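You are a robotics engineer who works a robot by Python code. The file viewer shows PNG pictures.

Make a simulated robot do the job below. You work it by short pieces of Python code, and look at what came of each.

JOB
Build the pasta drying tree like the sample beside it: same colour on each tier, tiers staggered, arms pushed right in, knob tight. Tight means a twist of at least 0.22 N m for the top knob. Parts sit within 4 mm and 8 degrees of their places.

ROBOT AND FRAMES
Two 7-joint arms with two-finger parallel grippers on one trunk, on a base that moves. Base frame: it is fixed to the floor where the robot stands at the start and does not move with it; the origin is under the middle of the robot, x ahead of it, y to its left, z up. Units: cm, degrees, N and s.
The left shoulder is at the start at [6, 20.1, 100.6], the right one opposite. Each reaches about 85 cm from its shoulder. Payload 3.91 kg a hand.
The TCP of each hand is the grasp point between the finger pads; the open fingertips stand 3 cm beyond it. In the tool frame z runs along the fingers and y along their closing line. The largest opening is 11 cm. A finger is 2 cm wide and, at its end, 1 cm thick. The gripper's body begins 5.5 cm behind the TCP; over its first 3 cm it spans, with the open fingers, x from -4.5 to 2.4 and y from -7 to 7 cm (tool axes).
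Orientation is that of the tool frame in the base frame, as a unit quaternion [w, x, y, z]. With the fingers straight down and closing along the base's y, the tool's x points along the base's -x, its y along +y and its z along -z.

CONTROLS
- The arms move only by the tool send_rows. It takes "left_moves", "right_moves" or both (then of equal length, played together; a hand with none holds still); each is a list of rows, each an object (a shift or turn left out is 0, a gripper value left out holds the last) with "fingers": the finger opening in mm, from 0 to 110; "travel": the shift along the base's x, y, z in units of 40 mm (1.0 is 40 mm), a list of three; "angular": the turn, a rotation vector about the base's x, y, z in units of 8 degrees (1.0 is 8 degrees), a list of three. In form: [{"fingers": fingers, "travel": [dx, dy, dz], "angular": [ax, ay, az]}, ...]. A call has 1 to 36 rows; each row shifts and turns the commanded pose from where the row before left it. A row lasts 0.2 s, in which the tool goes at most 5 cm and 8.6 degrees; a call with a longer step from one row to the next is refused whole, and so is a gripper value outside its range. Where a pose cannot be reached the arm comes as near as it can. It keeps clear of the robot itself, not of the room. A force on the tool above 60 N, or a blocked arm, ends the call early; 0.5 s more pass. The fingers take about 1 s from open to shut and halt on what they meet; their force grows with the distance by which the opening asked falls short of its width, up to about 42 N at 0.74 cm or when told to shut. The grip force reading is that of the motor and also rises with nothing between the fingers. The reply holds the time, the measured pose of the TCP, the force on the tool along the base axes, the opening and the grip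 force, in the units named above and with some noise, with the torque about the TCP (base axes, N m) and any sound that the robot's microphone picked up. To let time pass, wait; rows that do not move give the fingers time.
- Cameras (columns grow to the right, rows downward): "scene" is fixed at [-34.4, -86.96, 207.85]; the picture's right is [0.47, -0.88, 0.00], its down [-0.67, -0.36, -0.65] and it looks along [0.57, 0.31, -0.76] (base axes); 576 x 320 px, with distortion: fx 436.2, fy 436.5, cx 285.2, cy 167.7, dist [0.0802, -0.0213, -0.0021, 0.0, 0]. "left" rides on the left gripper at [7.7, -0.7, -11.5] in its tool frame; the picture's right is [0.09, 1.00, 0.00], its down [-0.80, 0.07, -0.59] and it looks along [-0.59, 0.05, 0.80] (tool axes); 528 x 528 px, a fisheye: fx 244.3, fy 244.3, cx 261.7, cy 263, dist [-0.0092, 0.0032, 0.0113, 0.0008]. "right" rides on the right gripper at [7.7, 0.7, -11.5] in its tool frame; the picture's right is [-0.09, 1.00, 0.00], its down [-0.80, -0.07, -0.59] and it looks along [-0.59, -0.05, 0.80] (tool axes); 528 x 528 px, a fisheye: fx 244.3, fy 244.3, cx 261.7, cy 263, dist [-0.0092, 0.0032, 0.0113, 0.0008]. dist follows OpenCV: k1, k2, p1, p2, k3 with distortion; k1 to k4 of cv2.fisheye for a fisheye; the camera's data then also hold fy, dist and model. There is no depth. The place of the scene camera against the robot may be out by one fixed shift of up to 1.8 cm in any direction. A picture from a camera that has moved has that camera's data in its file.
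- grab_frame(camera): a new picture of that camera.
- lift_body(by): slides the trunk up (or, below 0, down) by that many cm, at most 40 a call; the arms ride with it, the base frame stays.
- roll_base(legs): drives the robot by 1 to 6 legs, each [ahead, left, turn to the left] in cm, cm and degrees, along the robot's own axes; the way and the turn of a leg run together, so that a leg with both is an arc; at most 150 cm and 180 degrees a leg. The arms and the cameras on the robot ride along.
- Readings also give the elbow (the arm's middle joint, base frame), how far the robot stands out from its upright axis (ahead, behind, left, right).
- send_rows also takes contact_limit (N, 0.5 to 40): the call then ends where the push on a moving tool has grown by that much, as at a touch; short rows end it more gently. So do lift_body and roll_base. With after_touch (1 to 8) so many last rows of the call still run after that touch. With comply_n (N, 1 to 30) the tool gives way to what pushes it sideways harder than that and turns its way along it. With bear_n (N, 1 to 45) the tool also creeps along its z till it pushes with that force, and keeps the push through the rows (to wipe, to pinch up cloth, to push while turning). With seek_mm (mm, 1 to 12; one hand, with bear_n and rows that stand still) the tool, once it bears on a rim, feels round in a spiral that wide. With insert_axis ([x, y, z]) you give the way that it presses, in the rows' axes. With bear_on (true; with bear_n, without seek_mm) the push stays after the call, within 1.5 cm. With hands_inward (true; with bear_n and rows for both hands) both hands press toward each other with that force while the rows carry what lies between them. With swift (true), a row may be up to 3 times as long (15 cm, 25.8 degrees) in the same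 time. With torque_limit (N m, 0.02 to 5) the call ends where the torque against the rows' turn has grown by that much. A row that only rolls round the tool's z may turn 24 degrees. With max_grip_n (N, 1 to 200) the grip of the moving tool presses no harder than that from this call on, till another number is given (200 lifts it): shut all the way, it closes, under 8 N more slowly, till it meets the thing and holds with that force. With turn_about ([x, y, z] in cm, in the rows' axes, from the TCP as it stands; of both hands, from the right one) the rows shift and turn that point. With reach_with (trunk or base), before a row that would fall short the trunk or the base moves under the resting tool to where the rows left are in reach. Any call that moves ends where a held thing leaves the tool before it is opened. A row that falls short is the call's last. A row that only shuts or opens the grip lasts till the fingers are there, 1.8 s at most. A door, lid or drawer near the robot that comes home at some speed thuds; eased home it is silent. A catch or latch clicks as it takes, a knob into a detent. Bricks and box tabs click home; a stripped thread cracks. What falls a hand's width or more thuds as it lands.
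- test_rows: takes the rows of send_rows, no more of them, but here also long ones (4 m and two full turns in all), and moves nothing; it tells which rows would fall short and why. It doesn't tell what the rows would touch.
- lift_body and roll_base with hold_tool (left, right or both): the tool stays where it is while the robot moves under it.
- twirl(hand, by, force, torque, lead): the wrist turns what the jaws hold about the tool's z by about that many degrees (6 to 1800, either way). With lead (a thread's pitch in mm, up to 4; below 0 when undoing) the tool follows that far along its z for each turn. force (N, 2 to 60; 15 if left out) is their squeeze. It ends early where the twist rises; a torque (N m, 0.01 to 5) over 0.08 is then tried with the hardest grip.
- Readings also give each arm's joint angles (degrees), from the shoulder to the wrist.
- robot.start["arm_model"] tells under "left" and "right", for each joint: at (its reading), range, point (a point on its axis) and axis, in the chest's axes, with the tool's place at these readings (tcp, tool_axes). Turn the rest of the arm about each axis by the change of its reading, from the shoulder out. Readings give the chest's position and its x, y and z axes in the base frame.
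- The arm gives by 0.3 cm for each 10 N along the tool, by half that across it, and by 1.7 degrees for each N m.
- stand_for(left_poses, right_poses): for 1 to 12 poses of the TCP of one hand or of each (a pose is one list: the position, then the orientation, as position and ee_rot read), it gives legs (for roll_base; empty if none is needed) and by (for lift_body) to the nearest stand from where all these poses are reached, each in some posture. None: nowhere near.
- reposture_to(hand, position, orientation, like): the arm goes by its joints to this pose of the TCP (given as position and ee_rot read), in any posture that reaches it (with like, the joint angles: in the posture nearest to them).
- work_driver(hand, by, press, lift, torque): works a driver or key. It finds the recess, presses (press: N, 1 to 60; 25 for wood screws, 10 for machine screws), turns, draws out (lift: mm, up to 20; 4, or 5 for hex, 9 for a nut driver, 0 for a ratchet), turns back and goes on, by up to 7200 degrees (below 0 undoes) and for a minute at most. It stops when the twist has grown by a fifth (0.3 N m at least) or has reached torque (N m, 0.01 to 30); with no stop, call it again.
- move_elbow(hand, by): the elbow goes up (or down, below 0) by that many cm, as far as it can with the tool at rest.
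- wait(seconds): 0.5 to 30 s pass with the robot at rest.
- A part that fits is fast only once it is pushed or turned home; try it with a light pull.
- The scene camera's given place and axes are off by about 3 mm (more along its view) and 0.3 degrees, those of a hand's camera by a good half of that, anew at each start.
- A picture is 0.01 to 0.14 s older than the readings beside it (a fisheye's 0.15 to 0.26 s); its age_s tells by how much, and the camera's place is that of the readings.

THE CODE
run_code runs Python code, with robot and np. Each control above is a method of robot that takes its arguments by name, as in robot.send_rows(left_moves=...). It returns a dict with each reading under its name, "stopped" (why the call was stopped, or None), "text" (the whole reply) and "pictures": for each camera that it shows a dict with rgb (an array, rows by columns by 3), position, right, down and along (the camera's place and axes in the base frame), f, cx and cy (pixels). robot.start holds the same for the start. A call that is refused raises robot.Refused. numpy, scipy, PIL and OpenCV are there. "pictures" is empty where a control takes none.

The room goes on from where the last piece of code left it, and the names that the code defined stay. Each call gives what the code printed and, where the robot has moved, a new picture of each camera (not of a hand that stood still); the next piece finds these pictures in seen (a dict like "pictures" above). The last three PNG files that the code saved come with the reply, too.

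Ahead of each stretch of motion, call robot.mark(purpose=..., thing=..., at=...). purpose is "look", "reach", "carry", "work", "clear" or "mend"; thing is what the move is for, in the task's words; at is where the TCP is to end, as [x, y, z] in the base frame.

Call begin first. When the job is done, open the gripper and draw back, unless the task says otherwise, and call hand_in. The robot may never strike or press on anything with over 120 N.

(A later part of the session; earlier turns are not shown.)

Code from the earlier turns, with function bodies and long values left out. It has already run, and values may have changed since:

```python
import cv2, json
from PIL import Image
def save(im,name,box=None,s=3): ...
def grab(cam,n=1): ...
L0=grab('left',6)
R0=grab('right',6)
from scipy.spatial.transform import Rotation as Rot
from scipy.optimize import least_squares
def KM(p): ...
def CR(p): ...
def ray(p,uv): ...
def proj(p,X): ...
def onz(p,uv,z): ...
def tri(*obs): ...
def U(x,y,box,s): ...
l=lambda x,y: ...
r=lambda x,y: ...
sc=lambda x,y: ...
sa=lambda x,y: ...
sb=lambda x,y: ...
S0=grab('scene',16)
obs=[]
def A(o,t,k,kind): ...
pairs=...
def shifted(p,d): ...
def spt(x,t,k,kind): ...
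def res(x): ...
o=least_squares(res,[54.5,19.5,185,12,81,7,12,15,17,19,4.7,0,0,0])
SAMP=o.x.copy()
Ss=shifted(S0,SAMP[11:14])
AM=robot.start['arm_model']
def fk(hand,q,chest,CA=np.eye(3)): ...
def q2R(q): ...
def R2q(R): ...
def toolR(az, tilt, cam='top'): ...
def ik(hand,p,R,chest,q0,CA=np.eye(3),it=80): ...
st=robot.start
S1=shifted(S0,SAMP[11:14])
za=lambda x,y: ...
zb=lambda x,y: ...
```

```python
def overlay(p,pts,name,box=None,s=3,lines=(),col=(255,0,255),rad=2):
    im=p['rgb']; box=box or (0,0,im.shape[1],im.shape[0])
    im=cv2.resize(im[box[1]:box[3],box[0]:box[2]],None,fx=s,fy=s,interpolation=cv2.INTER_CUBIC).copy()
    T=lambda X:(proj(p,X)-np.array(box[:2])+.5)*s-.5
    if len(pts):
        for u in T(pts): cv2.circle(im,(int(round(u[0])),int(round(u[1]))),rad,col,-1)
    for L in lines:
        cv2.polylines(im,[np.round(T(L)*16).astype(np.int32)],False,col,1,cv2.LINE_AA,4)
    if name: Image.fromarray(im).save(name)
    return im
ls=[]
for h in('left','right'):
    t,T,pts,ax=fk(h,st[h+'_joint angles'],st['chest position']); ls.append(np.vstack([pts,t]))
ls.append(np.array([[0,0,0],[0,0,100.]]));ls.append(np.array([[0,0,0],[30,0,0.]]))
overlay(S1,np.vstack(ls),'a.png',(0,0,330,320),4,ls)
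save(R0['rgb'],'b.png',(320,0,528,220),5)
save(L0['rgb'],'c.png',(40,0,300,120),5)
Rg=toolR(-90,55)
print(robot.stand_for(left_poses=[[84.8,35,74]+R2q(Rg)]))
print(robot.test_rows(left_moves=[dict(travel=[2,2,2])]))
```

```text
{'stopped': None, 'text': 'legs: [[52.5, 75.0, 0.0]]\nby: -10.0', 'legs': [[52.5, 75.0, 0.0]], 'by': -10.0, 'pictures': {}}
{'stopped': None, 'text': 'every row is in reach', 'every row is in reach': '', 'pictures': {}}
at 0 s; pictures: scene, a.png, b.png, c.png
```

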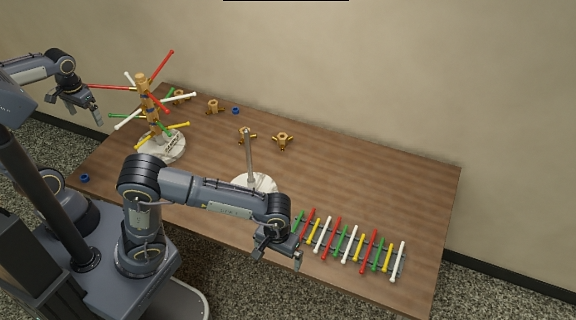

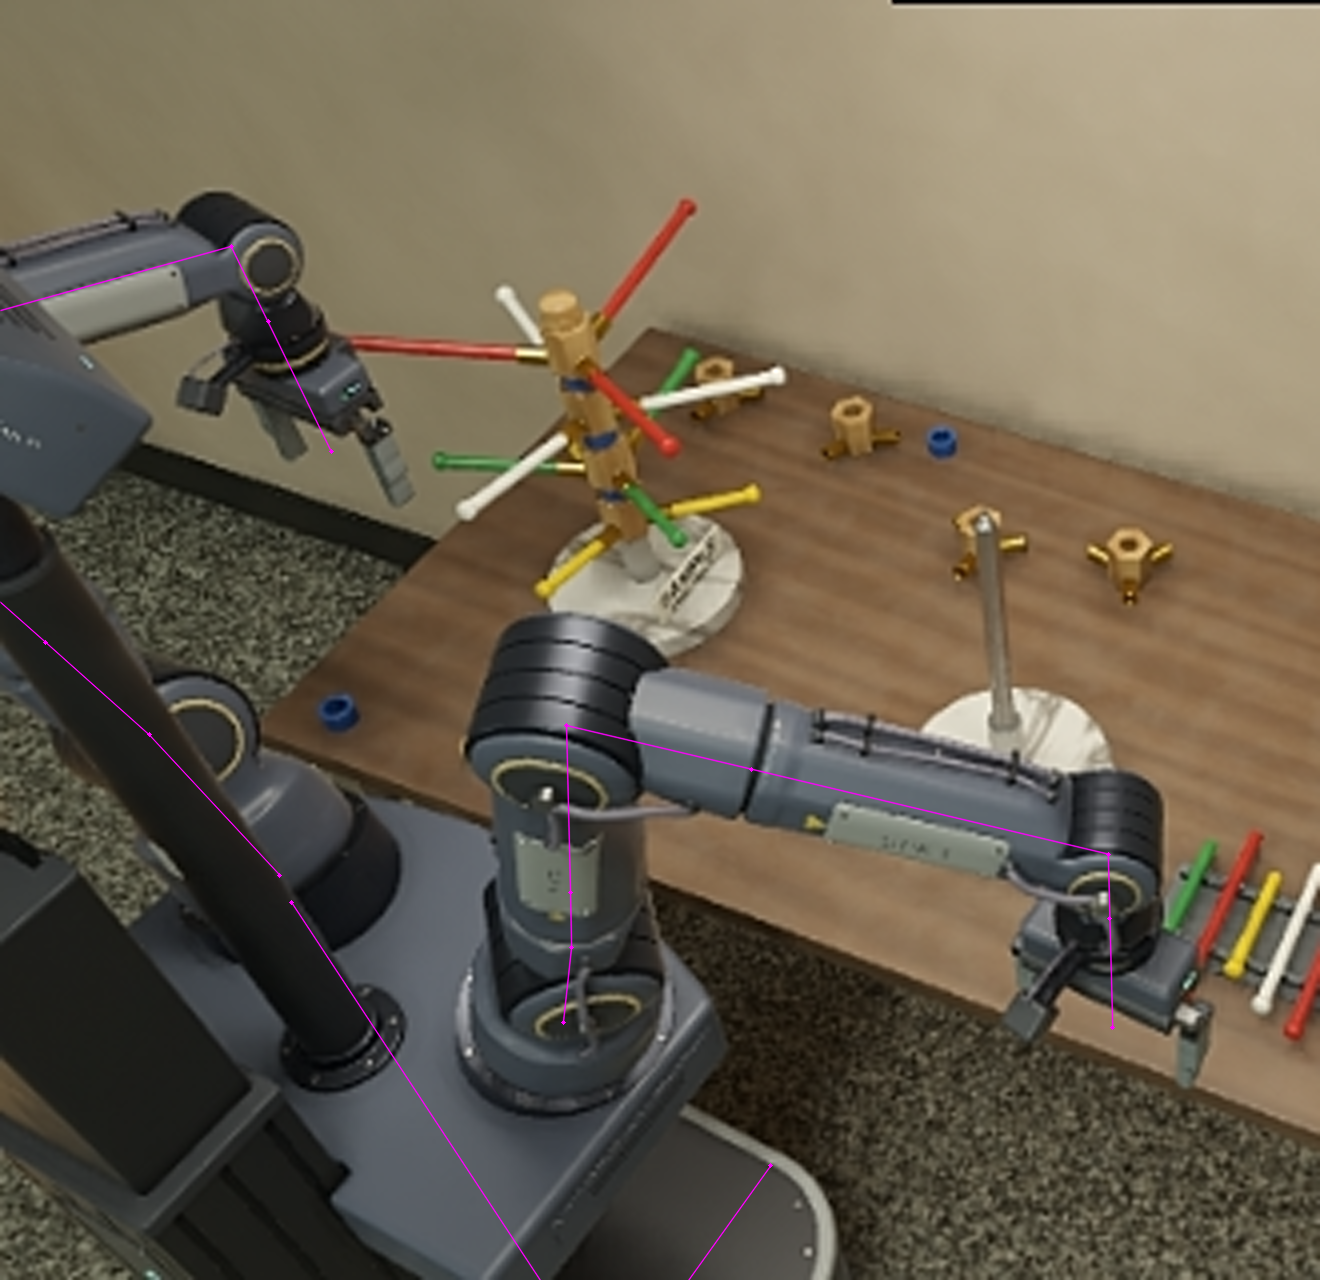

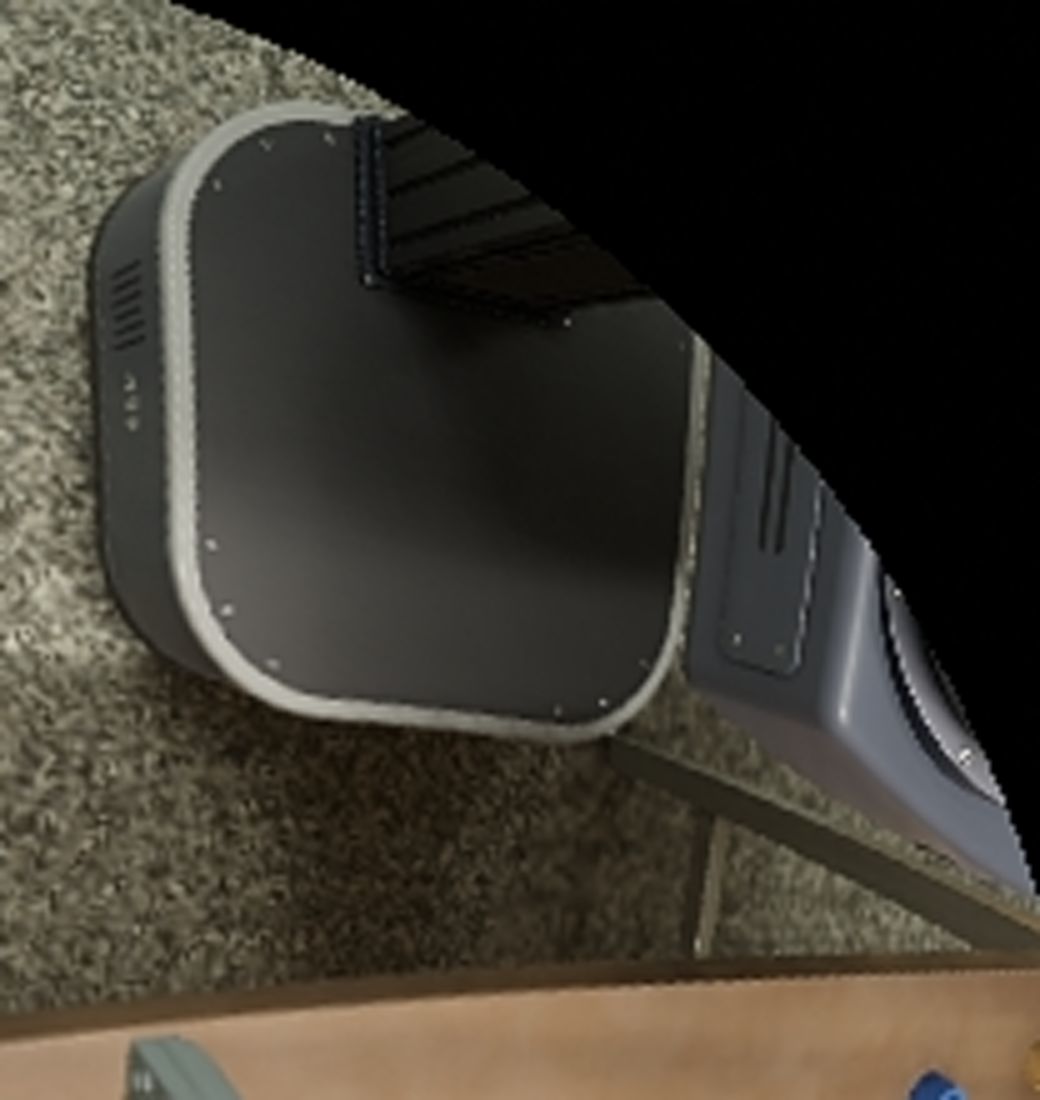

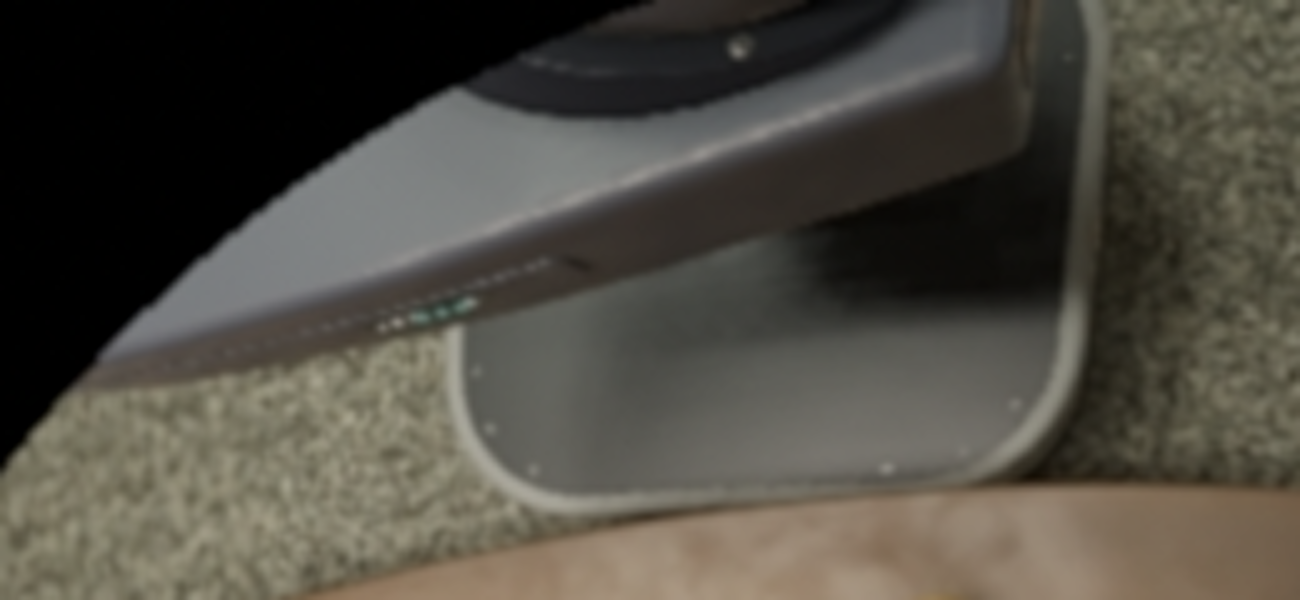

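```python
rb=lambda x,y:(R0,U(x,y,(320,0),5)); lc=lambda x,y:(L0,U(x,y,(40,0),5)); s4=lambda x,y:(S1,U(x,y,(0,0),4))
print('base screws',tri(rb(272,664),lc(533,470)),tri(rb(602,702),lc(1015,404)),tri(rb(558,709),lc(886,468)))
for uv in [(400,725),(170,400),(700,450),(300,100),(372,280),(567,322)]: print('base',uv,onz(*rb(*uv),20))
print('chest corner top',tri(rb(843,718),s4(712,1003)),tri(rb(843,718),lc(95,365)),'bottom',tri(rb(690,690),s4(725,1045)),tri(rb(690,690),lc(80,390)))
print('leg foot',onz(*rb(620,750),0),onz(*rb(700,820),10),onz(*rb(700,950),10))
print('right leg',onz(R0,(187,178),0),onz(R0,(180,200),10),onz(R0,(185,222),10))
for uv in [(100,247),(300,200),(500,192)]: print(onz(R0,uv,69))
print(onz(*lc(1000,60),82),onz(*lc(1025,150),76))
```

```text
base screws (array([ 19.57, -16.19,  25.52]), [0.28, 0.28]) (array([17.69, 18.5 , 22.11]), [1.93, 1.93]) (array([20.79, 10.59, 25.31]), [0.41, 0.41])
base (400, 725) [24.01 -1.52 20.  ]
base (170, 400) [ -0.41 -21.97  20.  ]
base (700, 450) [-4.26 28.35 20.  ]
base (300, 100) [-25.87 -10.45  20.  ]
base (372, 280) [-12.14  -5.07  20.  ]
base (567, 322) [-12.16  13.18  20.  ]
chest corner top (array([ 12.6 , -23.57,  84.76]), [0.34, 0.34]) (array([ 14.31, -12.46,  74.74]), [1.33, 1.33]) bottom (array([ 13.21, -22.6 ,  76.58]), [0.18, 0.18]) (array([ 14.5 , -17.35,  70.55]), [1.0, 1.0])
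leg foot [26.74 39.61  0.  ] [31.33 44.05 10.  ] [45.8  48.29 10.  ]
right leg [ 38.76 -94.76   0.  ] [ 46.13 -96.99  10.  ] [ 57.68 -97.31  10.  ]
[ 33.66 -97.93  69.  ]
[ 27.98 -50.33  69.  ]
[24.97  4.16 69.  ]
[12.24 22.51 82.  ] [12.97 22.83 76.  ]
at 0 s; pictures: none, as the robot has not moved
```

```python
TZ=69.2
POST=np.array([51.4,-26.4])
def Rz(a): return Rot.from_euler('z',a,degrees=True).as_matrix()
def hv(a): return np.array([np.cos(np.radians(a)),np.sin(np.radians(a)),0.])
EZ=np.array([0,0,1.])
def segpts(a,b,r,step=1.5):
    a=np.array(a,float);b=np.array(b,float);n=max(2,int(np.linalg.norm(b-a)/step)+1)
    return np.c_[np.linspace(a,b,n),np.full(n,r)]
OBS={}
o=[segpts([SAMP[0],SAMP[1],70],[SAMP[0],SAMP[1],107],2.2)]
for t in range(4):
    for k in range(t%2,6,2): o.append(segpts([SAMP[0],SAMP[1],SAMP[4]+7*t],spt(SAMP,t,k,'t'),0.9))
OBS['sample']=np.vstack(o)
OBS['post']=segpts([*POST,70],[*POST,105.5],1.2)
def dseg(P,a,b):
    d=b-a; t=np.clip((P-a)@d/(d@d),0,1); return np.linalg.norm(P-a-t[:,None]*d,axis=1)
def dbox(P,lo,hi): return np.linalg.norm(np.maximum(np.maximum(np.array(lo)-P,P-np.array(hi)),0),axis=1)
def clear_arm(t,T,pts,O,gap=6,fingers=True):
    P=O[:,:3];r=O[:,3];L=(P-t)@T;out={}
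    out['up']=(dseg(P,pts[1],pts[3])-6.3-r).min(); out['fore']=(dseg(P,pts[3],pts[5])-5.5-r).min()
    out['sh']=(dseg(P,pts[0],pts[1])-8-r).min()
    out['wr']=(dseg(P,pts[5],t-T[:,2]*14)-5.2-r).min()
    out['body']=(dbox(L,[-4.5,-7.3,-12],[2.6,7.3,-5.5])-r).min()
    out['cam']=(dbox(L,[2,-2.7,-16],[10.5,2.7,-10])-r).min()
    if fingers: out['fing']=min((dbox(L,[-1,gap/2,-6],[1,gap/2+1.8,3])-r).min(),(dbox(L,[-1,-gap/2-1.8,-6],[1,-gap/2,3])-r).min())
    k=min(out,key=out.get); return round(float(out[k]),1),k
def handpts(t,T,pts):
    L=np.array([[x,y,z] for x in(-4.5,2.6) for y in(-7.3,7.3) for z in(-12,-5.5)]+[[10.5,y,z] for y in(-2.7,2.7) for z in(-16,-10)])
    return np.vstack([np.c_[t+L@T.T,np.zeros(len(L))],segpts(pts[5],t-T[:,2]*14,5.2)])
def wallx(y): return 92.5+0.0915*(50-y)
def smooth_path(wps,vmax=3.6,wmax=7.5,nmin=3):
    # wps: list of (p,R); rounded corners, eased ends
    ps=[np.array(w[0],float) for w in wps]; Rs=[w[1] for w in wps]; D=[];RR=[]
    for i in range(len(wps)-1):
        rv=Rot.from_matrix(Rs[i+1]@Rs[i].T).as_rotvec()
        c=max(np.linalg.norm(ps[i+1]-ps[i])/vmax,np.degrees(np.linalg.norm(rv))/wmax,0.05); n=max(1,int(round(c*10)))
        for j in range(n): D.append(np.r_[(ps[i+1]-ps[i])/n]); RR.append(Rot.from_rotvec(rv*(j+1)/n).as_matrix()@Rs[i])
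    P=np.vstack([ps[0],ps[0]+np.cumsum(D,0)]); Q=Rot.from_matrix(np.array([Rs[0]]+RR)).as_quat()
    for i in range(1,len(Q)):
        if Q[i]@Q[i-1]<0: Q[i]=-Q[i]
    X=np.c_[P,Q]; w=21; X=np.vstack([np.repeat(X[:1],w-1,0),X,np.repeat(X[-1:],w-1,0)])
    X=np.array([np.convolve(X[:,j],np.ones(w)/w,'valid') for j in range(7)]).T
    n=max(nmin,int(np.ceil((len(X)-1)/10))); idx=np.linspace(0,len(X)-1,n+1)
    Y=np.array([np.interp(idx,np.arange(len(X)),X[:,j]) for j in range(7)]).T
    return [(y[:3],Rot.from_quat(y[3:]).as_matrix()) for y in Y]
def rows_of(path,fingers=None):
    rows=[]
    for a,b in zip(path[:-1],path[1:]):
        rows.append(dict(travel=[float(v) for v in (b[0]-a[0])/4],angular=[float(v) for v in np.degrees(Rot.from_matrix(b[1]@a[1].T).as_rotvec())/8]))
    if fingers is not None: rows[0]['fingers']=float(fingers)
    return rows
def sim(hand,path,q,chest,CA,gap=6,verbose=True,obs=None):
    worst={}; emax=0; qs=[]
    for i,(p,R) in enumerate(path):
        q,e=ik(hand,p,R,chest,q,CA); emax=max(emax,e); qs.append(q)
        t,T,pts,ax=fk(hand,q,chest,CA)
        cs={n:clear_arm(t,T,pts,O,gap) for n,O in (obs or OBS).items()}
        H=handpts(t,T,pts); cs['table']=(round(float((H[:,2]-H[:,3]).min()-TZ),1),''); cs['wall']=(round(float((wallx(H[:,1])-H[:,0]-H[:,3]).min()),1),'')
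        for n,c in cs.items():
            if n not in worst or c[0]<worst[n][0]: worst[n]=c+(i,)
    if verbose: print(hand,len(path)-1,'rows ikerr %.1f'%emax,worst,'q',np.round(q),'elbow',pts[3])
    return q
def pose_in(stand,p,R): 
    M=Rz(stand[2]); return M@np.array(p)+[stand[0],stand[1],0],M@R
HA=np.array([84.8,33.5,TZ+4.0])
for stand in [(-2,47,-28),(0,55,-30),(-3,42,-30),(0,52,-35)]:
    CA=Rz(stand[2]); chest=[stand[0],stand[1],100.5]
    p0,Rr=pose_in(stand,st['left_position'],q2R(st['left_ee_rot']))
    Rg=toolR(-30,55,'top'); g=HA-Rg[:,2]*2
    print(stand,p0)
    path=smooth_path([(p0,Rr),(g-hv(-30)*14+[0,6,14],Rg),(g-hv(-30)*6+[0,0,5],Rg),(g,Rg)])
    sim('left',path,st['left_joint angles'],chest,CA)
```

```text
(-2, 47, -28) [ 40.18  55.19 104.56]
left 33 rows ikerr 0.0 {'sample': (5.0, 'fore', 30), 'post': (60.3, 'body', 33), 'table': (4.6, '', 33), 'wall': (8.8, '', 33)} q [ 17.  81.  10.  40. 129.  -4.  16.] elbow [ 46.01  56.55 102.27]
(0, 55, -30) [ 42.45  61.72 104.56]
left 33 rows ikerr 0.0 {'sample': (5.3, 'fore', 30), 'post': (60.3, 'body', 33), 'table': (4.6, '', 33), 'wall': (8.8, '', 33)} q [   3.   85.  -17.   37. -146.   -3.  -39.] elbow [ 45.65  55.01 102.98]
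(-3, 42, -30) [ 39.45  48.72 104.56]
left 33 rows ikerr 0.0 {'sample': (2.8, 'wr', 12), 'post': (60.3, 'body', 33), 'table': (4.6, '', 33), 'wall': (8.8, '', 33)} q [  24.   76.   11.   45. -155.   -2.  -62.] elbow [ 45.84  54.69 103.47]
(0, 52, -35) [ 42.87  54.99 104.56]
left 32 rows ikerr 0.0 {'sample': (5.4, 'body', 20), 'post': (60.3, 'body', 32), 'table': (4.6, '', 32), 'wall': (8.8, '', 32)} q [  17.   75.    3.   51. -151.    6.  -54.] elbow [ 48.9   57.08 105.33]
at 0 s; pictures: none, as the robot has not moved
```

```python
RING1=np.array([27.37,36.03]); RING2=np.array([32.6,9.4]); KNOB=np.array([30.0,20.8]); RING3=np.array([90.5,6.2])
for stand in [(0,52,-35),(-1,48,-30)]:
    CA=Rz(stand[2]); chest=[stand[0],stand[1],100.5]
    p0,Rr=pose_in(stand,st['left_position'],q2R(st['left_ee_rot']))
    Rg=toolR(-30,50,'under'); g=HA-Rg[:,2]*2
    path=smooth_path([(p0,Rr),(g-hv(-30)*14+[0,6,12],Rg),(g-hv(-30)*6+[0,0,4],Rg),(g,Rg)])
    sim('left',path,st['left_joint angles'],chest,CA)
    p0,Rr=pose_in(stand,st['right_position'],q2R(st['right_ee_rot']))
    for ring,az in [(RING1,60),(RING1,40),(RING2,0),(RING2,25)]:
        Rg=toolR(az,48,'under'); g=np.r_[ring,TZ+1.7]-Rg[:,2]*2
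        path=smooth_path([(p0,Rr),(g-hv(az)*5+[0,0,12],Rg),(g,Rg)])
        q=sim('right',path,st['right_joint angles'],chest,CA)
        t,T,pts,ax=fk('right',q,chest,CA); print('   cam in chest',CA.T@(t+T@[9,0,-13]-chest),'wrist',CA.T@(pts[5]-chest))
```

```text
left 18 rows ikerr 0.0 {'sample': (3.9, 'fore', 16), 'post': (60.2, 'body', 17), 'table': (3.7, '', 18), 'wall': (7.3, '', 18)} q [ 13.  75.  -6.  47. -24.   4.   7.] elbow [ 48.17  54.93 106.06]
right 22 rows ikerr 0.0 {'sample': (10.5, 'body', 18), 'post': (45.0, 'up', 22), 'table': (1.9, '', 22), 'wall': (61.9, '', 22)} q [  24.   69.   26.  122.   56.    2. -162.] elbow [  7.49   2.27 107.62]
   cam in chest [ 33.08 -14.49 -26.25] wrist [ 33.04 -14.04 -14.55]
right 22 rows ikerr 0.5 {'sample': (13.5, 'up', 22), 'post': (53.7, 'body', 13), 'table': (1.9, '', 22), 'wall': (64.3, '', 22)} q [ -52.   87.  -44.  132.  134.   82. -170.] elbow [ 24.22  40.37 111.5 ]
   cam in chest [ 27.13 -13.97 -26.25] wrist [ 27.24 -13.53 -14.55]
right 20 rows ikerr 0.0 {'sample': (12.4, 'body', 20), 'post': (34.3, 'fing', 20), 'table': (1.9, '', 20), 'wall': (65.5, '', 20)} q [  -7.   62.  -30.  115.  131.   49. -170.] elbow [ 16.3   13.49 116.88]
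   cam in chest [ 37.07 -26.04 -26.25] wrist [ 37.44 -25.78 -14.55]
right 20 rows ikerr 0.0 {'sample': (14.6, 'fing', 17), 'post': (32.2, 'body', 19), 'table': (1.9, '', 20), 'wall': (63.6, '', 20)} q [  35.   58.   17.  102.   55.   19. -143.] elbow [  0.07   1.01 111.85]
   cam in chest [ 42.55 -31.07 -26.24] wrist [ 42.78 -30.68 -14.54]
left 18 rows ikerr 0.0 {'sample': (4.1, 'fore', 16), 'post': (60.2, 'body', 18), 'table': (3.7, '', 18), 'wall': (7.3, '', 18)} q [ 14.  78.   1.  42. -19.   7.  -5.] elbow [ 46.92  54.92 104.48]
right 22 rows ikerr 0.0 {'sample': (10.4, 'body', 18), 'post': (42.9, 'up', 22), 'table': (1.9, '', 22), 'wall': (61.9, '', 22)} q [  38.   80.   41.  126.   58.  -17. -169.] elbow [ 6.38 -3.81 99.03]
   cam in chest [ 30.56 -13.35 -26.25] wrist [ 30.55 -12.9  -14.55]
right 22 rows ikerr 3.0 {'sample': (13.5, 'body', 16), 'post': (50.4, 'body', 14), 'table': (1.9, '', 22), 'wall': (64.3, '', 22)} q [ -55.   86.  -39.  135.  143.   80. -170.] elbow [ 23.44  39.68 112.17]
   cam in chest [ 24.67 -12.31 -26.25] wrist [ 24.83 -11.89 -14.55]
right 19 rows ikerr 0.0 {'sample': (12.4, 'body', 19), 'post': (34.3, 'fing', 19), 'table': (1.9, '', 19), 'wall': (65.5, '', 19)} q [ -13.   65.  -36.  121.  140.   57. -170.] elbow [ 20.57  13.94 116.47]
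   cam in chest [ 33.53 -25.21 -26.25] wrist [ 33.91 -24.98 -14.55]
right 19 rows ikerr 0.0 {'sample': (14.6, 'fing', 16), 'post': (32.2, 'body', 18), 'table': (1.9, '', 19), 'wall': (63.5, '', 19)} q [  41.   57.   21.  110.   78.   14. -167.] elbow [  0.76  -3.58 111.65]
   cam in chest [ 38.56 -30.7  -26.25] wrist [ 38.82 -30.33 -14.54]
at 0 s; pictures: none, as the robot has not moved
```

```python
LAST={}
def upd(r,show=True):
    for k,v in r.items():
        if k not in('pictures','text'): LAST[k]=v
    if show: print(r['text'])
    return r
upd(robot.start,False)
def arc_leg(cur,tgt):
    D=Rz(-cur[2])[:2,:2]@(np.array(tgt[:2])-np.array(cur[:2])); th=np.radians(tgt[2]-cur[2])
    if abs(th)<1e-3: return [float(D[0]),float(D[1]),0.]
    v=Rz(-np.degrees(th)/2)[:2,:2]@D/(np.sin(th/2)/(th/2)); return [float(v[0]),float(v[1]),float(np.degrees(th))]
leg=arc_leg((0,0,0),(-1,52,-34)); print(leg)
robot.mark(purpose='reach',thing='hub behind the sample',at=[83.5,34.3,74.5])
r=upd(robot.roll_base(legs=[leg]))
```

```text
[-16.39919209581032, 50.16833245254412, -34.0]
clock: 7.1
left_position: [38.69, 51.42, 104.53]
left_ee_rot: [0.0, 0.227, 0.974, 0.0]
left_wrist_force: [0.1, 0.1, -0.2]
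left_ft_torque: [-0.01, 0.02, -0.02]
left_finger_gap: 10.98
left_gripper_force: 0.0
left_joint angles: [-4.8, -4.5, -0.8, 109.8, -20.6, 77.1, 9.0]
left_elbow: [13.7, 68.91, 132.08]
right_position: [-11.98, -17.02, 100.66]
right_ee_rot: [-0.002, 0.228, 0.974, 0.001]
right_wrist_force: [-0.6, 1.0, 0.1]
right_ft_torque: [0.01, 0.0, 0.0]
right_finger_gap: 10.99
right_gripper_force: 0.1
right_joint angles: [42.5, -2.5, -22.5, 95.7, -10.0, 68.6, -62.9]
right_elbow: [-12.57, 12.2, 132.47]
trunk travel left (down, up): [-45.0, 14.0]
robot x, y, heading: [-3.26, 41.92, -26.3]
stands out: [37.9, 28.7, 38.3, 63.7]
chest position: [-3.21, 41.72, 100.59]
chest axes: [[0.897, -0.442, -0.0006], [0.442, 0.897, 0.0004], [0.0004, -0.0007, 1.0]]
stops so far: 1
stopped in leg 1: the robot was blocked (the scanner: something stands in the base's way); the commanded pose is now the measured one
at 7 s; pictures: scene, right, left
```

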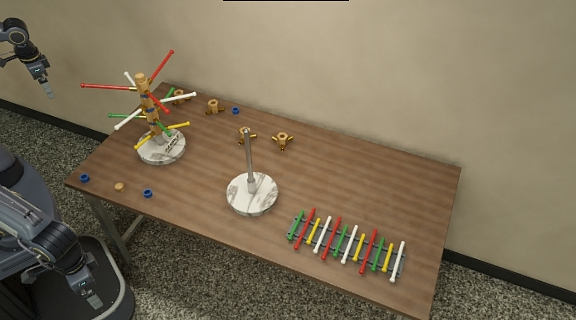

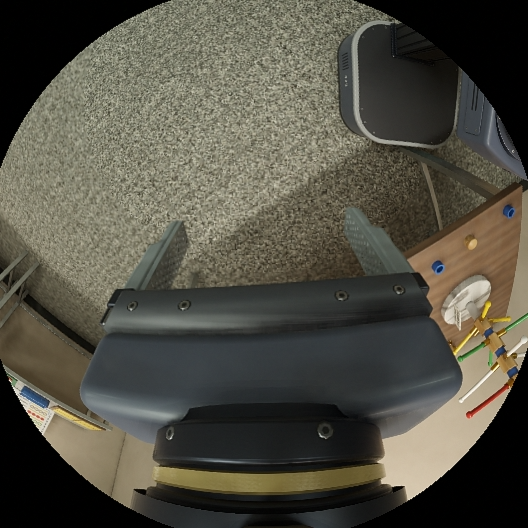

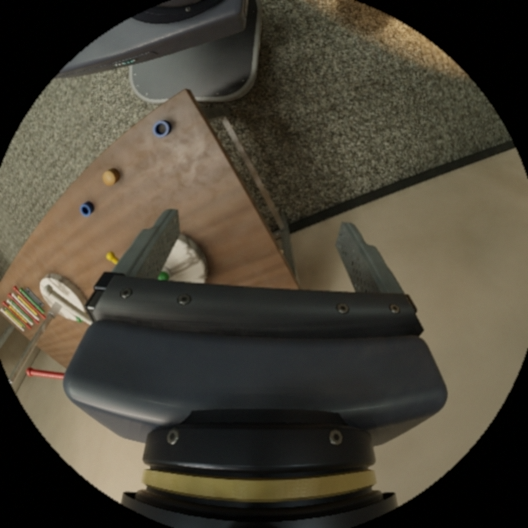

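```python
S2=grab('scene',12); L1=grab('left',5); R1=grab('right',5)
save(S2['rgb'],'a.png',(60,115,300,225),6)
save(S2['rgb'],'b.png',(275,195,420,290),10)
save(R1['rgb'],'c.png',(410,180,528,430),6)
chest=np.array(LAST['chest position']); CA=np.array(LAST['chest axes']).T; print(CA)
```

```text
[[ 0.9   0.44  0.  ]
 [-0.44  0.9  -0.  ]
 [-0.    0.    1.  ]]
at 7 s; pictures: a.png, b.png, c.png
```

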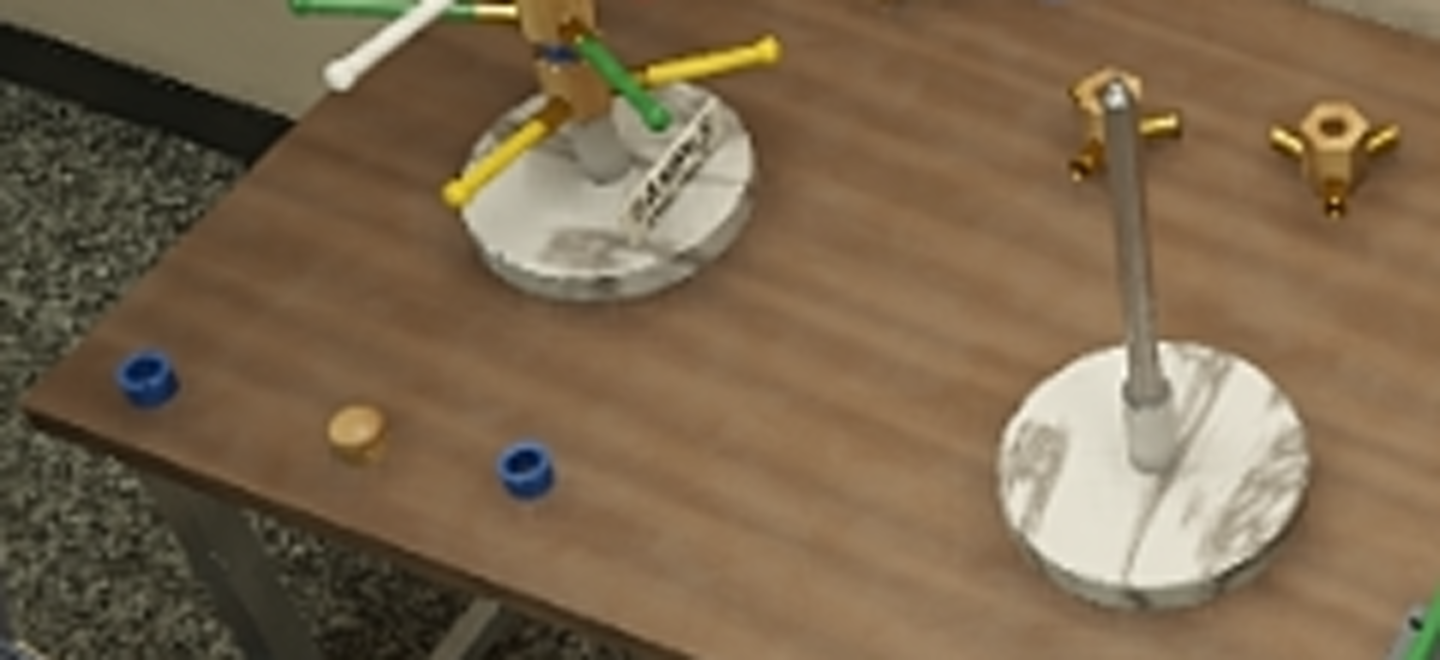

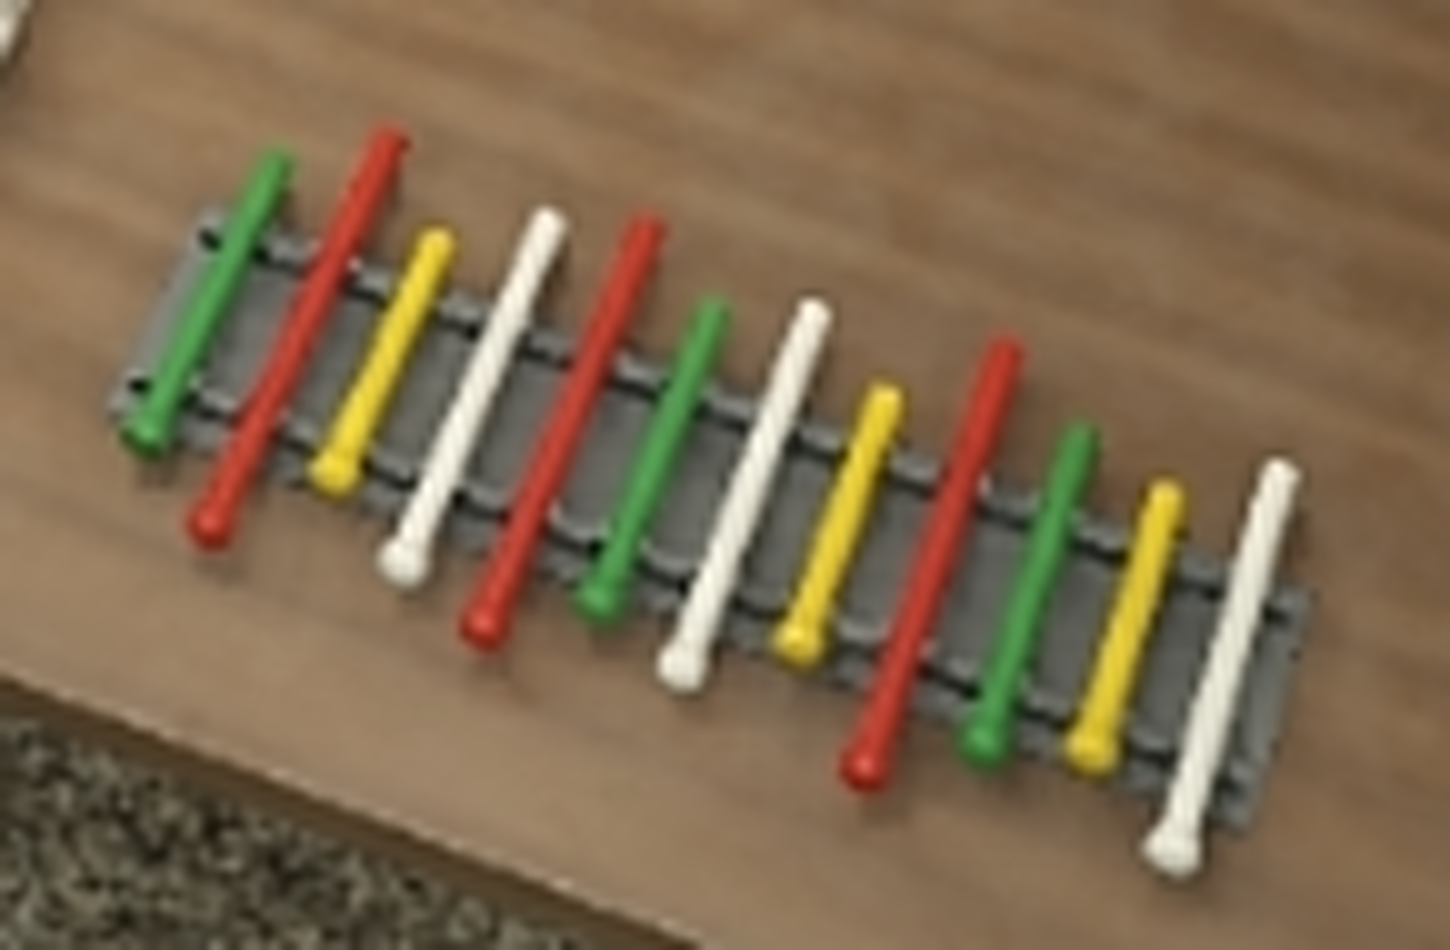

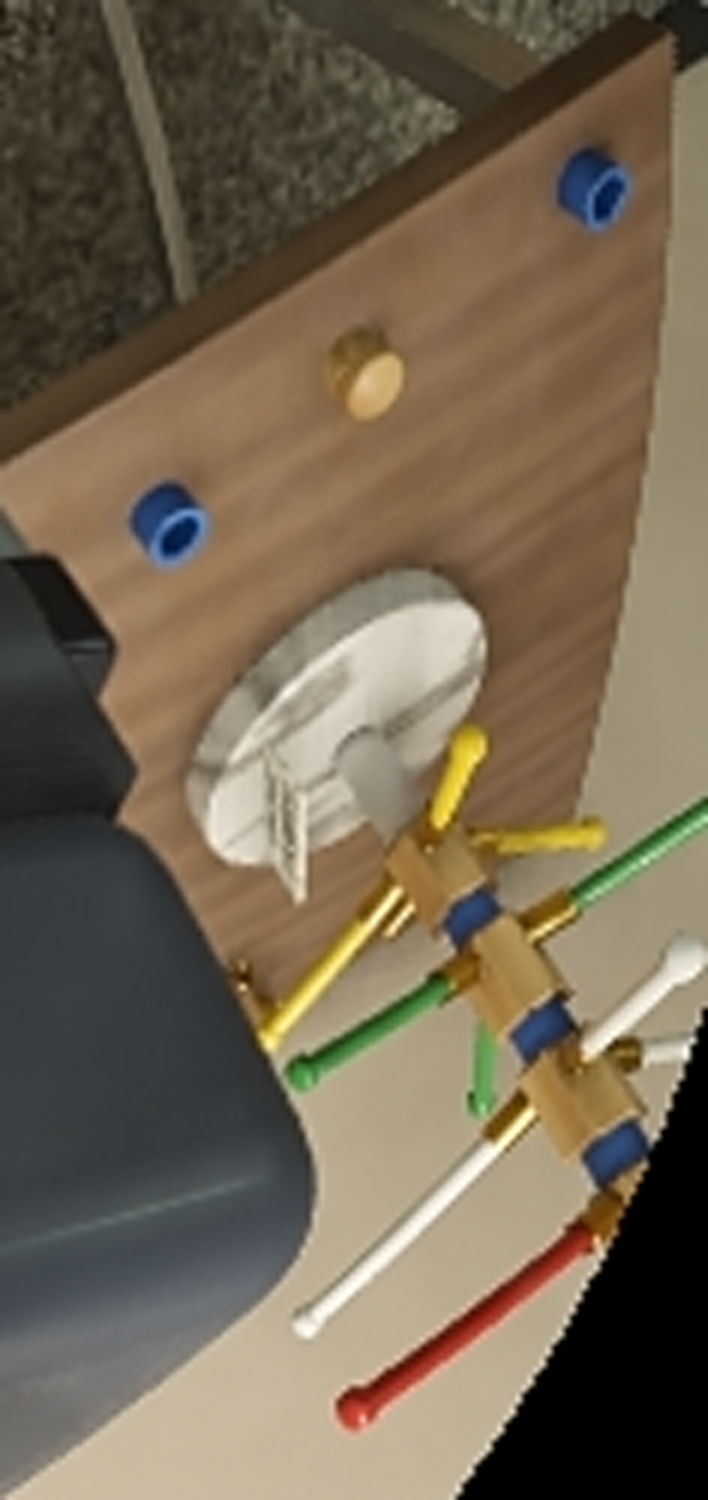

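```python
def state(hand):
    return np.array(LAST[hand+'_position'],float),q2R(LAST[hand+'_ee_rot'])
def body():
    M=np.array(LAST['chest axes']).T; u,s,v=np.linalg.svd(M); return np.array(LAST['chest position'],float),u@v
def Q(hand): return np.array(LAST[hand+'_joint angles'],float)
rng=np.random.default_rng(0)
def postures(hand,p,R,chest,CA,n=60,gap=6,top=8):
    rg=np.array(AM[hand]['range']); out=[]
    for i in range(n):
        q0=np.array([rng.uniform(-70,70),rng.uniform(0,90),rng.uniform(-60,60),rng.uniform(30,120),rng.uniform(-150,150),rng.uniform(-90,90),rng.uniform(-150,150)])
        q,e=ik(hand,p,R,chest,q0,CA)
        if e<0.1:
            t,T,pts,ax=fk(hand,q,chest,CA); m=np.minimum(q-rg[:,0],rg[:,1]-q).min()
            c=min(clear_arm(t,T,pts,O,gap) for O in OBS.values())
            out.append((np.linalg.norm(q-Q(hand)),q,m,c,pts[3]))
    out.sort(key=lambda a:a[0])
    for a in out[:top]: print('   d%.0f'%a[0],np.round(a[1]),'margin %.0f'%a[2],a[3],'elbow',np.round(a[4]))
    return out
chest,CA=body()
Rg=toolR(-30,50,'under'); g=HA-Rg[:,2]*2
path=smooth_path([state('left'),(g-hv(-30)*16+[0,7,11],Rg),(g-hv(-30)*6+[0,0,4],Rg),(g,Rg)])
for dz in (0,-6): sim('left',path,Q('left'),chest+[0,0,dz],CA)
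print(robot.test_rows(left_moves=rows_of(path))['text'])
for ring,az in [(RING1,75),(RING1,55),(RING1,25),(RING2,0),(RING2,-20)]:
    Rg=toolR(az,48,'under'); g=np.r_[ring,TZ+1.7]-Rg[:,2]*2
    path=smooth_path([state('right'),(g-hv(az)*5+[0,0,12],Rg),(g,Rg)])
    print(ring,az,robot.test_rows(right_moves=rows_of(path))['text'])
    postures('right',g,Rg,chest,CA,top=4)
```

```text
left 19 rows ikerr 0.0 {'sample': (4.1, 'fore', 17), 'post': (60.2, 'body', 19), 'table': (3.7, '', 19), 'wall': (7.3, '', 19)} q [ 17.  81.   5.  34.  -3.  13. -29.] elbow [ 44.48  52.76 102.36]
left 19 rows ikerr 0.0 {'sample': (4.2, 'fore', 17), 'post': (60.2, 'body', 18), 'table': (3.7, '', 19), 'wall': (7.3, '', 19)} q [ 13.  73.  -2.  40.   7.  16. -31.] elbow [ 43.75  52.21 101.43]
every row is in reach
[27.37 36.03] 75 every row is in reach
   d122 [ 14.  74.  28. 119. -21.   1. -81.] margin 33 (11.2, 'body') elbow [ 17.  -2. 107.]
   d122 [ 14.  74.  28. 119. -14.   1. -88.] margin 33 (11.2, 'body') elbow [ 17.  -2. 107.]
   d123 [ 14.  74.  28. 119. -41.   1. -62.] margin 33 (11.2, 'body') elbow [ 17.  -3. 107.]
   d124 [ 14.  74.  28. 119.  -8.   1. -95.] margin 33 (11.2, 'body') elbow [ 17.  -2. 107.]
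[27.37 36.03] 55 every row is in reach
   d140 [  3.  72.  17. 128. -23. -29. -60.] margin 24 (13.4, 'fore') elbow [ 20.   2. 110.]
   d140 [  1.  72.  15. 128. -25. -30. -56.] margin 24 (13.1, 'fore') elbow [ 20.   3. 110.]
   d140 [  1.  72.  15. 128. -26. -30. -56.] margin 24 (13.1, 'fore') elbow [ 20.   3. 111.]
   d141 [ -0.  71.  15. 128. -27. -30. -54.] margin 24 (13.0, 'fore') elbow [ 20.   4. 111.]
[27.37 36.03] 25 right hand would fall short: row 11, 12, 13, 14, 15, 16, 17, 18, 19, 20, 21, 22, 23 (row 11: joint 4 at its end (1 is at the shoulder); short by 0.7 cm and 1.0 degrees; the last pose is in reach with the trunk moved by -15.0 cm; with reach_with the robot looks for a place from which the rows are in reach)
   d178 [-13.  80.  16. 134.   4. -67. -47.] margin 18 (10.7, 'fore') elbow [ 25.  12. 109.]
   d178 [ -5.  83.  22. 134.   5. -67. -58.] margin 18 (11.6, 'fore') elbow [ 24.   7. 105.]
   d178 [ -5.  83.  22. 134.   5. -68. -58.] margin 18 (11.6, 'fore') elbow [ 24.   7. 105.]
   d179 [ -4.  83.  22. 134.   5. -68. -59.] margin 18 (11.7, 'fore') elbow [ 24.   7. 105.]
[32.6  9.4] 0 every row is in reach
   d140 [ 27.  61.  16. 126.  -9. -44. -49.] margin 26 (12.4, 'body') elbow [  9.  -7. 112.]
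   d140 [ 26.  60.  14. 126. -10. -44. -47.] margin 26 (12.4, 'body') elbow [  9.  -7. 112.]
   d140 [ 25.  60.  13. 126. -11. -44. -46.] margin 26 (12.4, 'body') elbow [ 10.  -6. 112.]
   d140 [ 29.  61.  17. 126.  -8. -44. -51.] margin 26 (12.4, 'body') elbow [  8.  -7. 111.]
[32.6  9.4] -20 every row is in reach
   d161 [  9.  64.   9. 128.  11. -62. -34.] margin 24 (9.9, 'body') elbow [ 16.  -1. 113.]
   d161 [  8.  64.   7. 128.  11. -62. -32.] margin 24 (9.9, 'body') elbow [ 16.  -0. 113.]
   d161 [ 12.  65.  11. 128.  11. -63. -37.] margin 24 (9.9, 'body') elbow [ 15.  -2. 112.]
   d161 [ 13.  65.  12. 128.  11. -63. -38.] margin 24 (9.9, 'body') elbow [ 15.  -2. 112.]
at 7 s; pictures: scene
```

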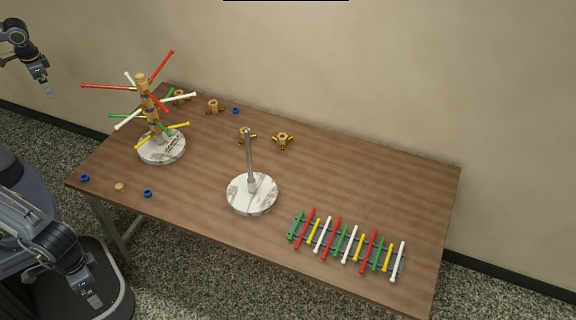

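```python
def resample(path,n):
    P=np.array([p for p,R in path]); Qq=Rot.from_matrix(np.array([R for p,R in path])).as_quat()
    for i in range(1,len(Qq)):
        if Qq[i]@Qq[i-1]<0: Qq[i]=-Qq[i]
    X=np.c_[P,Qq]; idx=np.linspace(0,len(X)-1,n+1)
    Y=np.array([np.interp(idx,np.arange(len(X)),X[:,j]) for j in range(7)]).T
    return [(y[:3],Rot.from_quat(y[3:]).as_matrix()) for y in Y]
def brief(r,hands):
    s='t%.1f '%r['clock']
    for h in hands:
        s+='%s p%s F%s T%s gap %.2f gf %.0f q%s el%s | '%(h[0],np.array(r[h+'_position']),np.array(r[h+'_wrist_force']),np.array(r[h+'_ft_torque']),r[h+'_finger_gap'],r[h+'_gripper_force'],np.round(r[h+'_joint angles']).astype(int),np.round(r[h+'_elbow']).astype(int))
    print(s,'chest z',r['chest position'][2])
    std=set(robot.start.keys())
    for ln in r['text'].split('\n'):
        if ln.split(':')[0] not in std and not ln.startswith('stops so far'): print('   >',ln)
def plan(left=None,right=None,fl=None,fr=None,vmax=3.6,wmax=7.5,nmin=3):
    paths={}
    for h,w in(('left',left),('right',right)):
        if w is not None: paths[h]=smooth_path([state(h)]+list(w),vmax,wmax,nmin)
    n=max(len(p)-1 for p in paths.values())
    if n>36: print('rows',n); n=36
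    paths={h:resample(p,n) for h,p in paths.items()}
    return paths,{h+'_moves':rows_of(p,fl if h=='left' else fr) for h,p in paths.items()}
def check(left=None,right=None,gap=6,**k):
    paths,a=plan(left,right,**k); chest,CA=body()
    for h,p in paths.items(): sim(h,p,Q(h),chest,CA,gap)
    print(robot.test_rows(**a)['text'])
def go(left=None,right=None,fl=None,fr=None,vmax=3.6,wmax=7.5,nmin=3,**kw):
    paths,a=plan(left,right,fl,fr,vmax,wmax,nmin)
    r=robot.send_rows(**a,**kw); upd(r,False); brief(r,list(paths))
    for h,p in paths.items():
        t,T=state(h); print('   err',h,t-p[-1][0],np.degrees(Rot.from_matrix(T@p[-1][1].T).as_rotvec()))
    return r
RgL=toolR(-30,50,'under'); gL=HA-RgL[:,2]*2
RgR=toolR(65,48,'under'); gR=np.r_[RING1,TZ+1.7]-RgR[:,2]*2
wl=[(gL-hv(-30)*13+[0,6,11],RgL)]; wr=[(gR-hv(65)*4+[0,0,10],RgR)]
check(wl,wr)
robot.mark(purpose='reach',thing='hub and spacer ring',at=gL.round(1).tolist())
r=go(wl,wr,fl=65,fr=60)
```

```text
left 20 rows ikerr 0.0 {'sample': (4.4, 'body', 15), 'post': (67.1, 'body', 10), 'table': (14.7, '', 20), 'wall': (17.4, '', 20)} q [ 33.  45.  16.  86. -14.  -0. -26.] elbow [ 37.96  66.56 118.76]
right 20 rows ikerr 0.0 {'sample': (9.3, 'body', 20), 'post': (41.2, 'up', 20), 'table': (11.9, '', 20), 'wall': (63.4, '', 20)} q [  22.   54.   40.  133.   78.   -3. -166.] elbow [  8.76  -4.99 115.51]
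every row is in reach
t12.2 l p[72.08 46.67 85.67] F[-0.2  0.7 -0.6] T[ 0.02  0.   -0.06] gap 6.54 gf 0 q[ 33  44  16  86 -14   0 -26] el[ 38  67 119] | r p[25.01 31.03 82.33] F[-0.4  0.8 -0.9] T[ 0.02 -0.02  0.01] gap 5.96 gf 0 q[  21   53   38  133   58   -2 -145] el[  9  -4 116] |  chest z 100.68
   > left joints allow a turn about the tool's z of: [290.0, -360.0]
   > right joints allow a turn about the tool's z of: [360.0, -250.0]
   err left [-0.13 -0.1   0.18] [-0.04  0.43 -0.12]
   err right [-0.04 -0.03  0.09] [ 0.07 -0.05 -0.24]
at 12 s; pictures: scene, right, left
```

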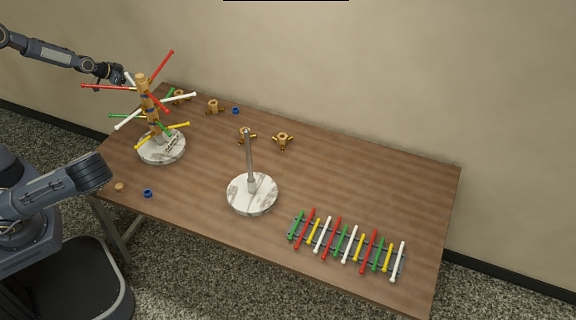

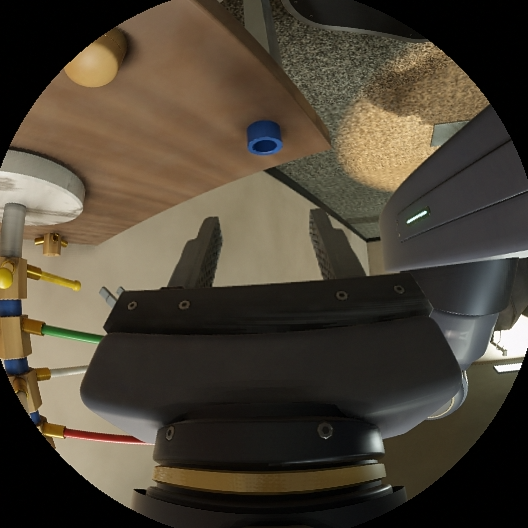

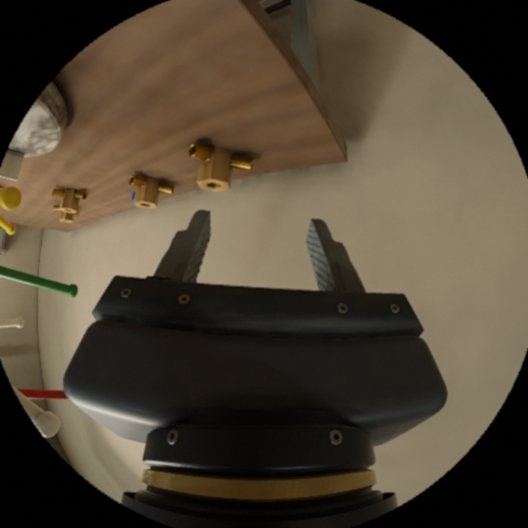

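```python
def grab(cam,n=4):
    rs=[robot.grab_frame(camera=cam) for _ in range(n)]; fr=[r['pictures'][cam] for r in rs]
    p=dict(fr[-1]); p['rgb']=np.mean([f['rgb'].astype(float) for f in fr],0).round().astype(np.uint8); p['cam']=cam
    for k in('position','right','down','along'): p[k]=np.mean([f[k] for f in fr],0)
    p['spread']=np.std([f['position'] for f in fr],0)
    if cam!='scene': p['tcp'],p['R']=state(cam)
    return p
def bright(p,g=0.7):
    q=dict(p); q['rgb']=(255*(p['rgb']/255.)**g).astype(np.uint8); return q
L2=grab('left',6); R2=grab('right',6); print(L2['spread'],R2['spread'],robot.grab_frame(camera='left').keys())
save(bright(L2)['rgb'],'a.png',(120,130,270,220),10)
save(bright(R2)['rgb'],'b.png',(230,105,340,175),12)
save(bright(L2)['rgb'],'c.png',(0,140,120,240),10)
```

```text
[0. 0. 0.] [0. 0. 0.] dict_keys(['stopped', 'text', 'taken', 'pictures'])
at 12 s; pictures: a.png, b.png, c.png
```

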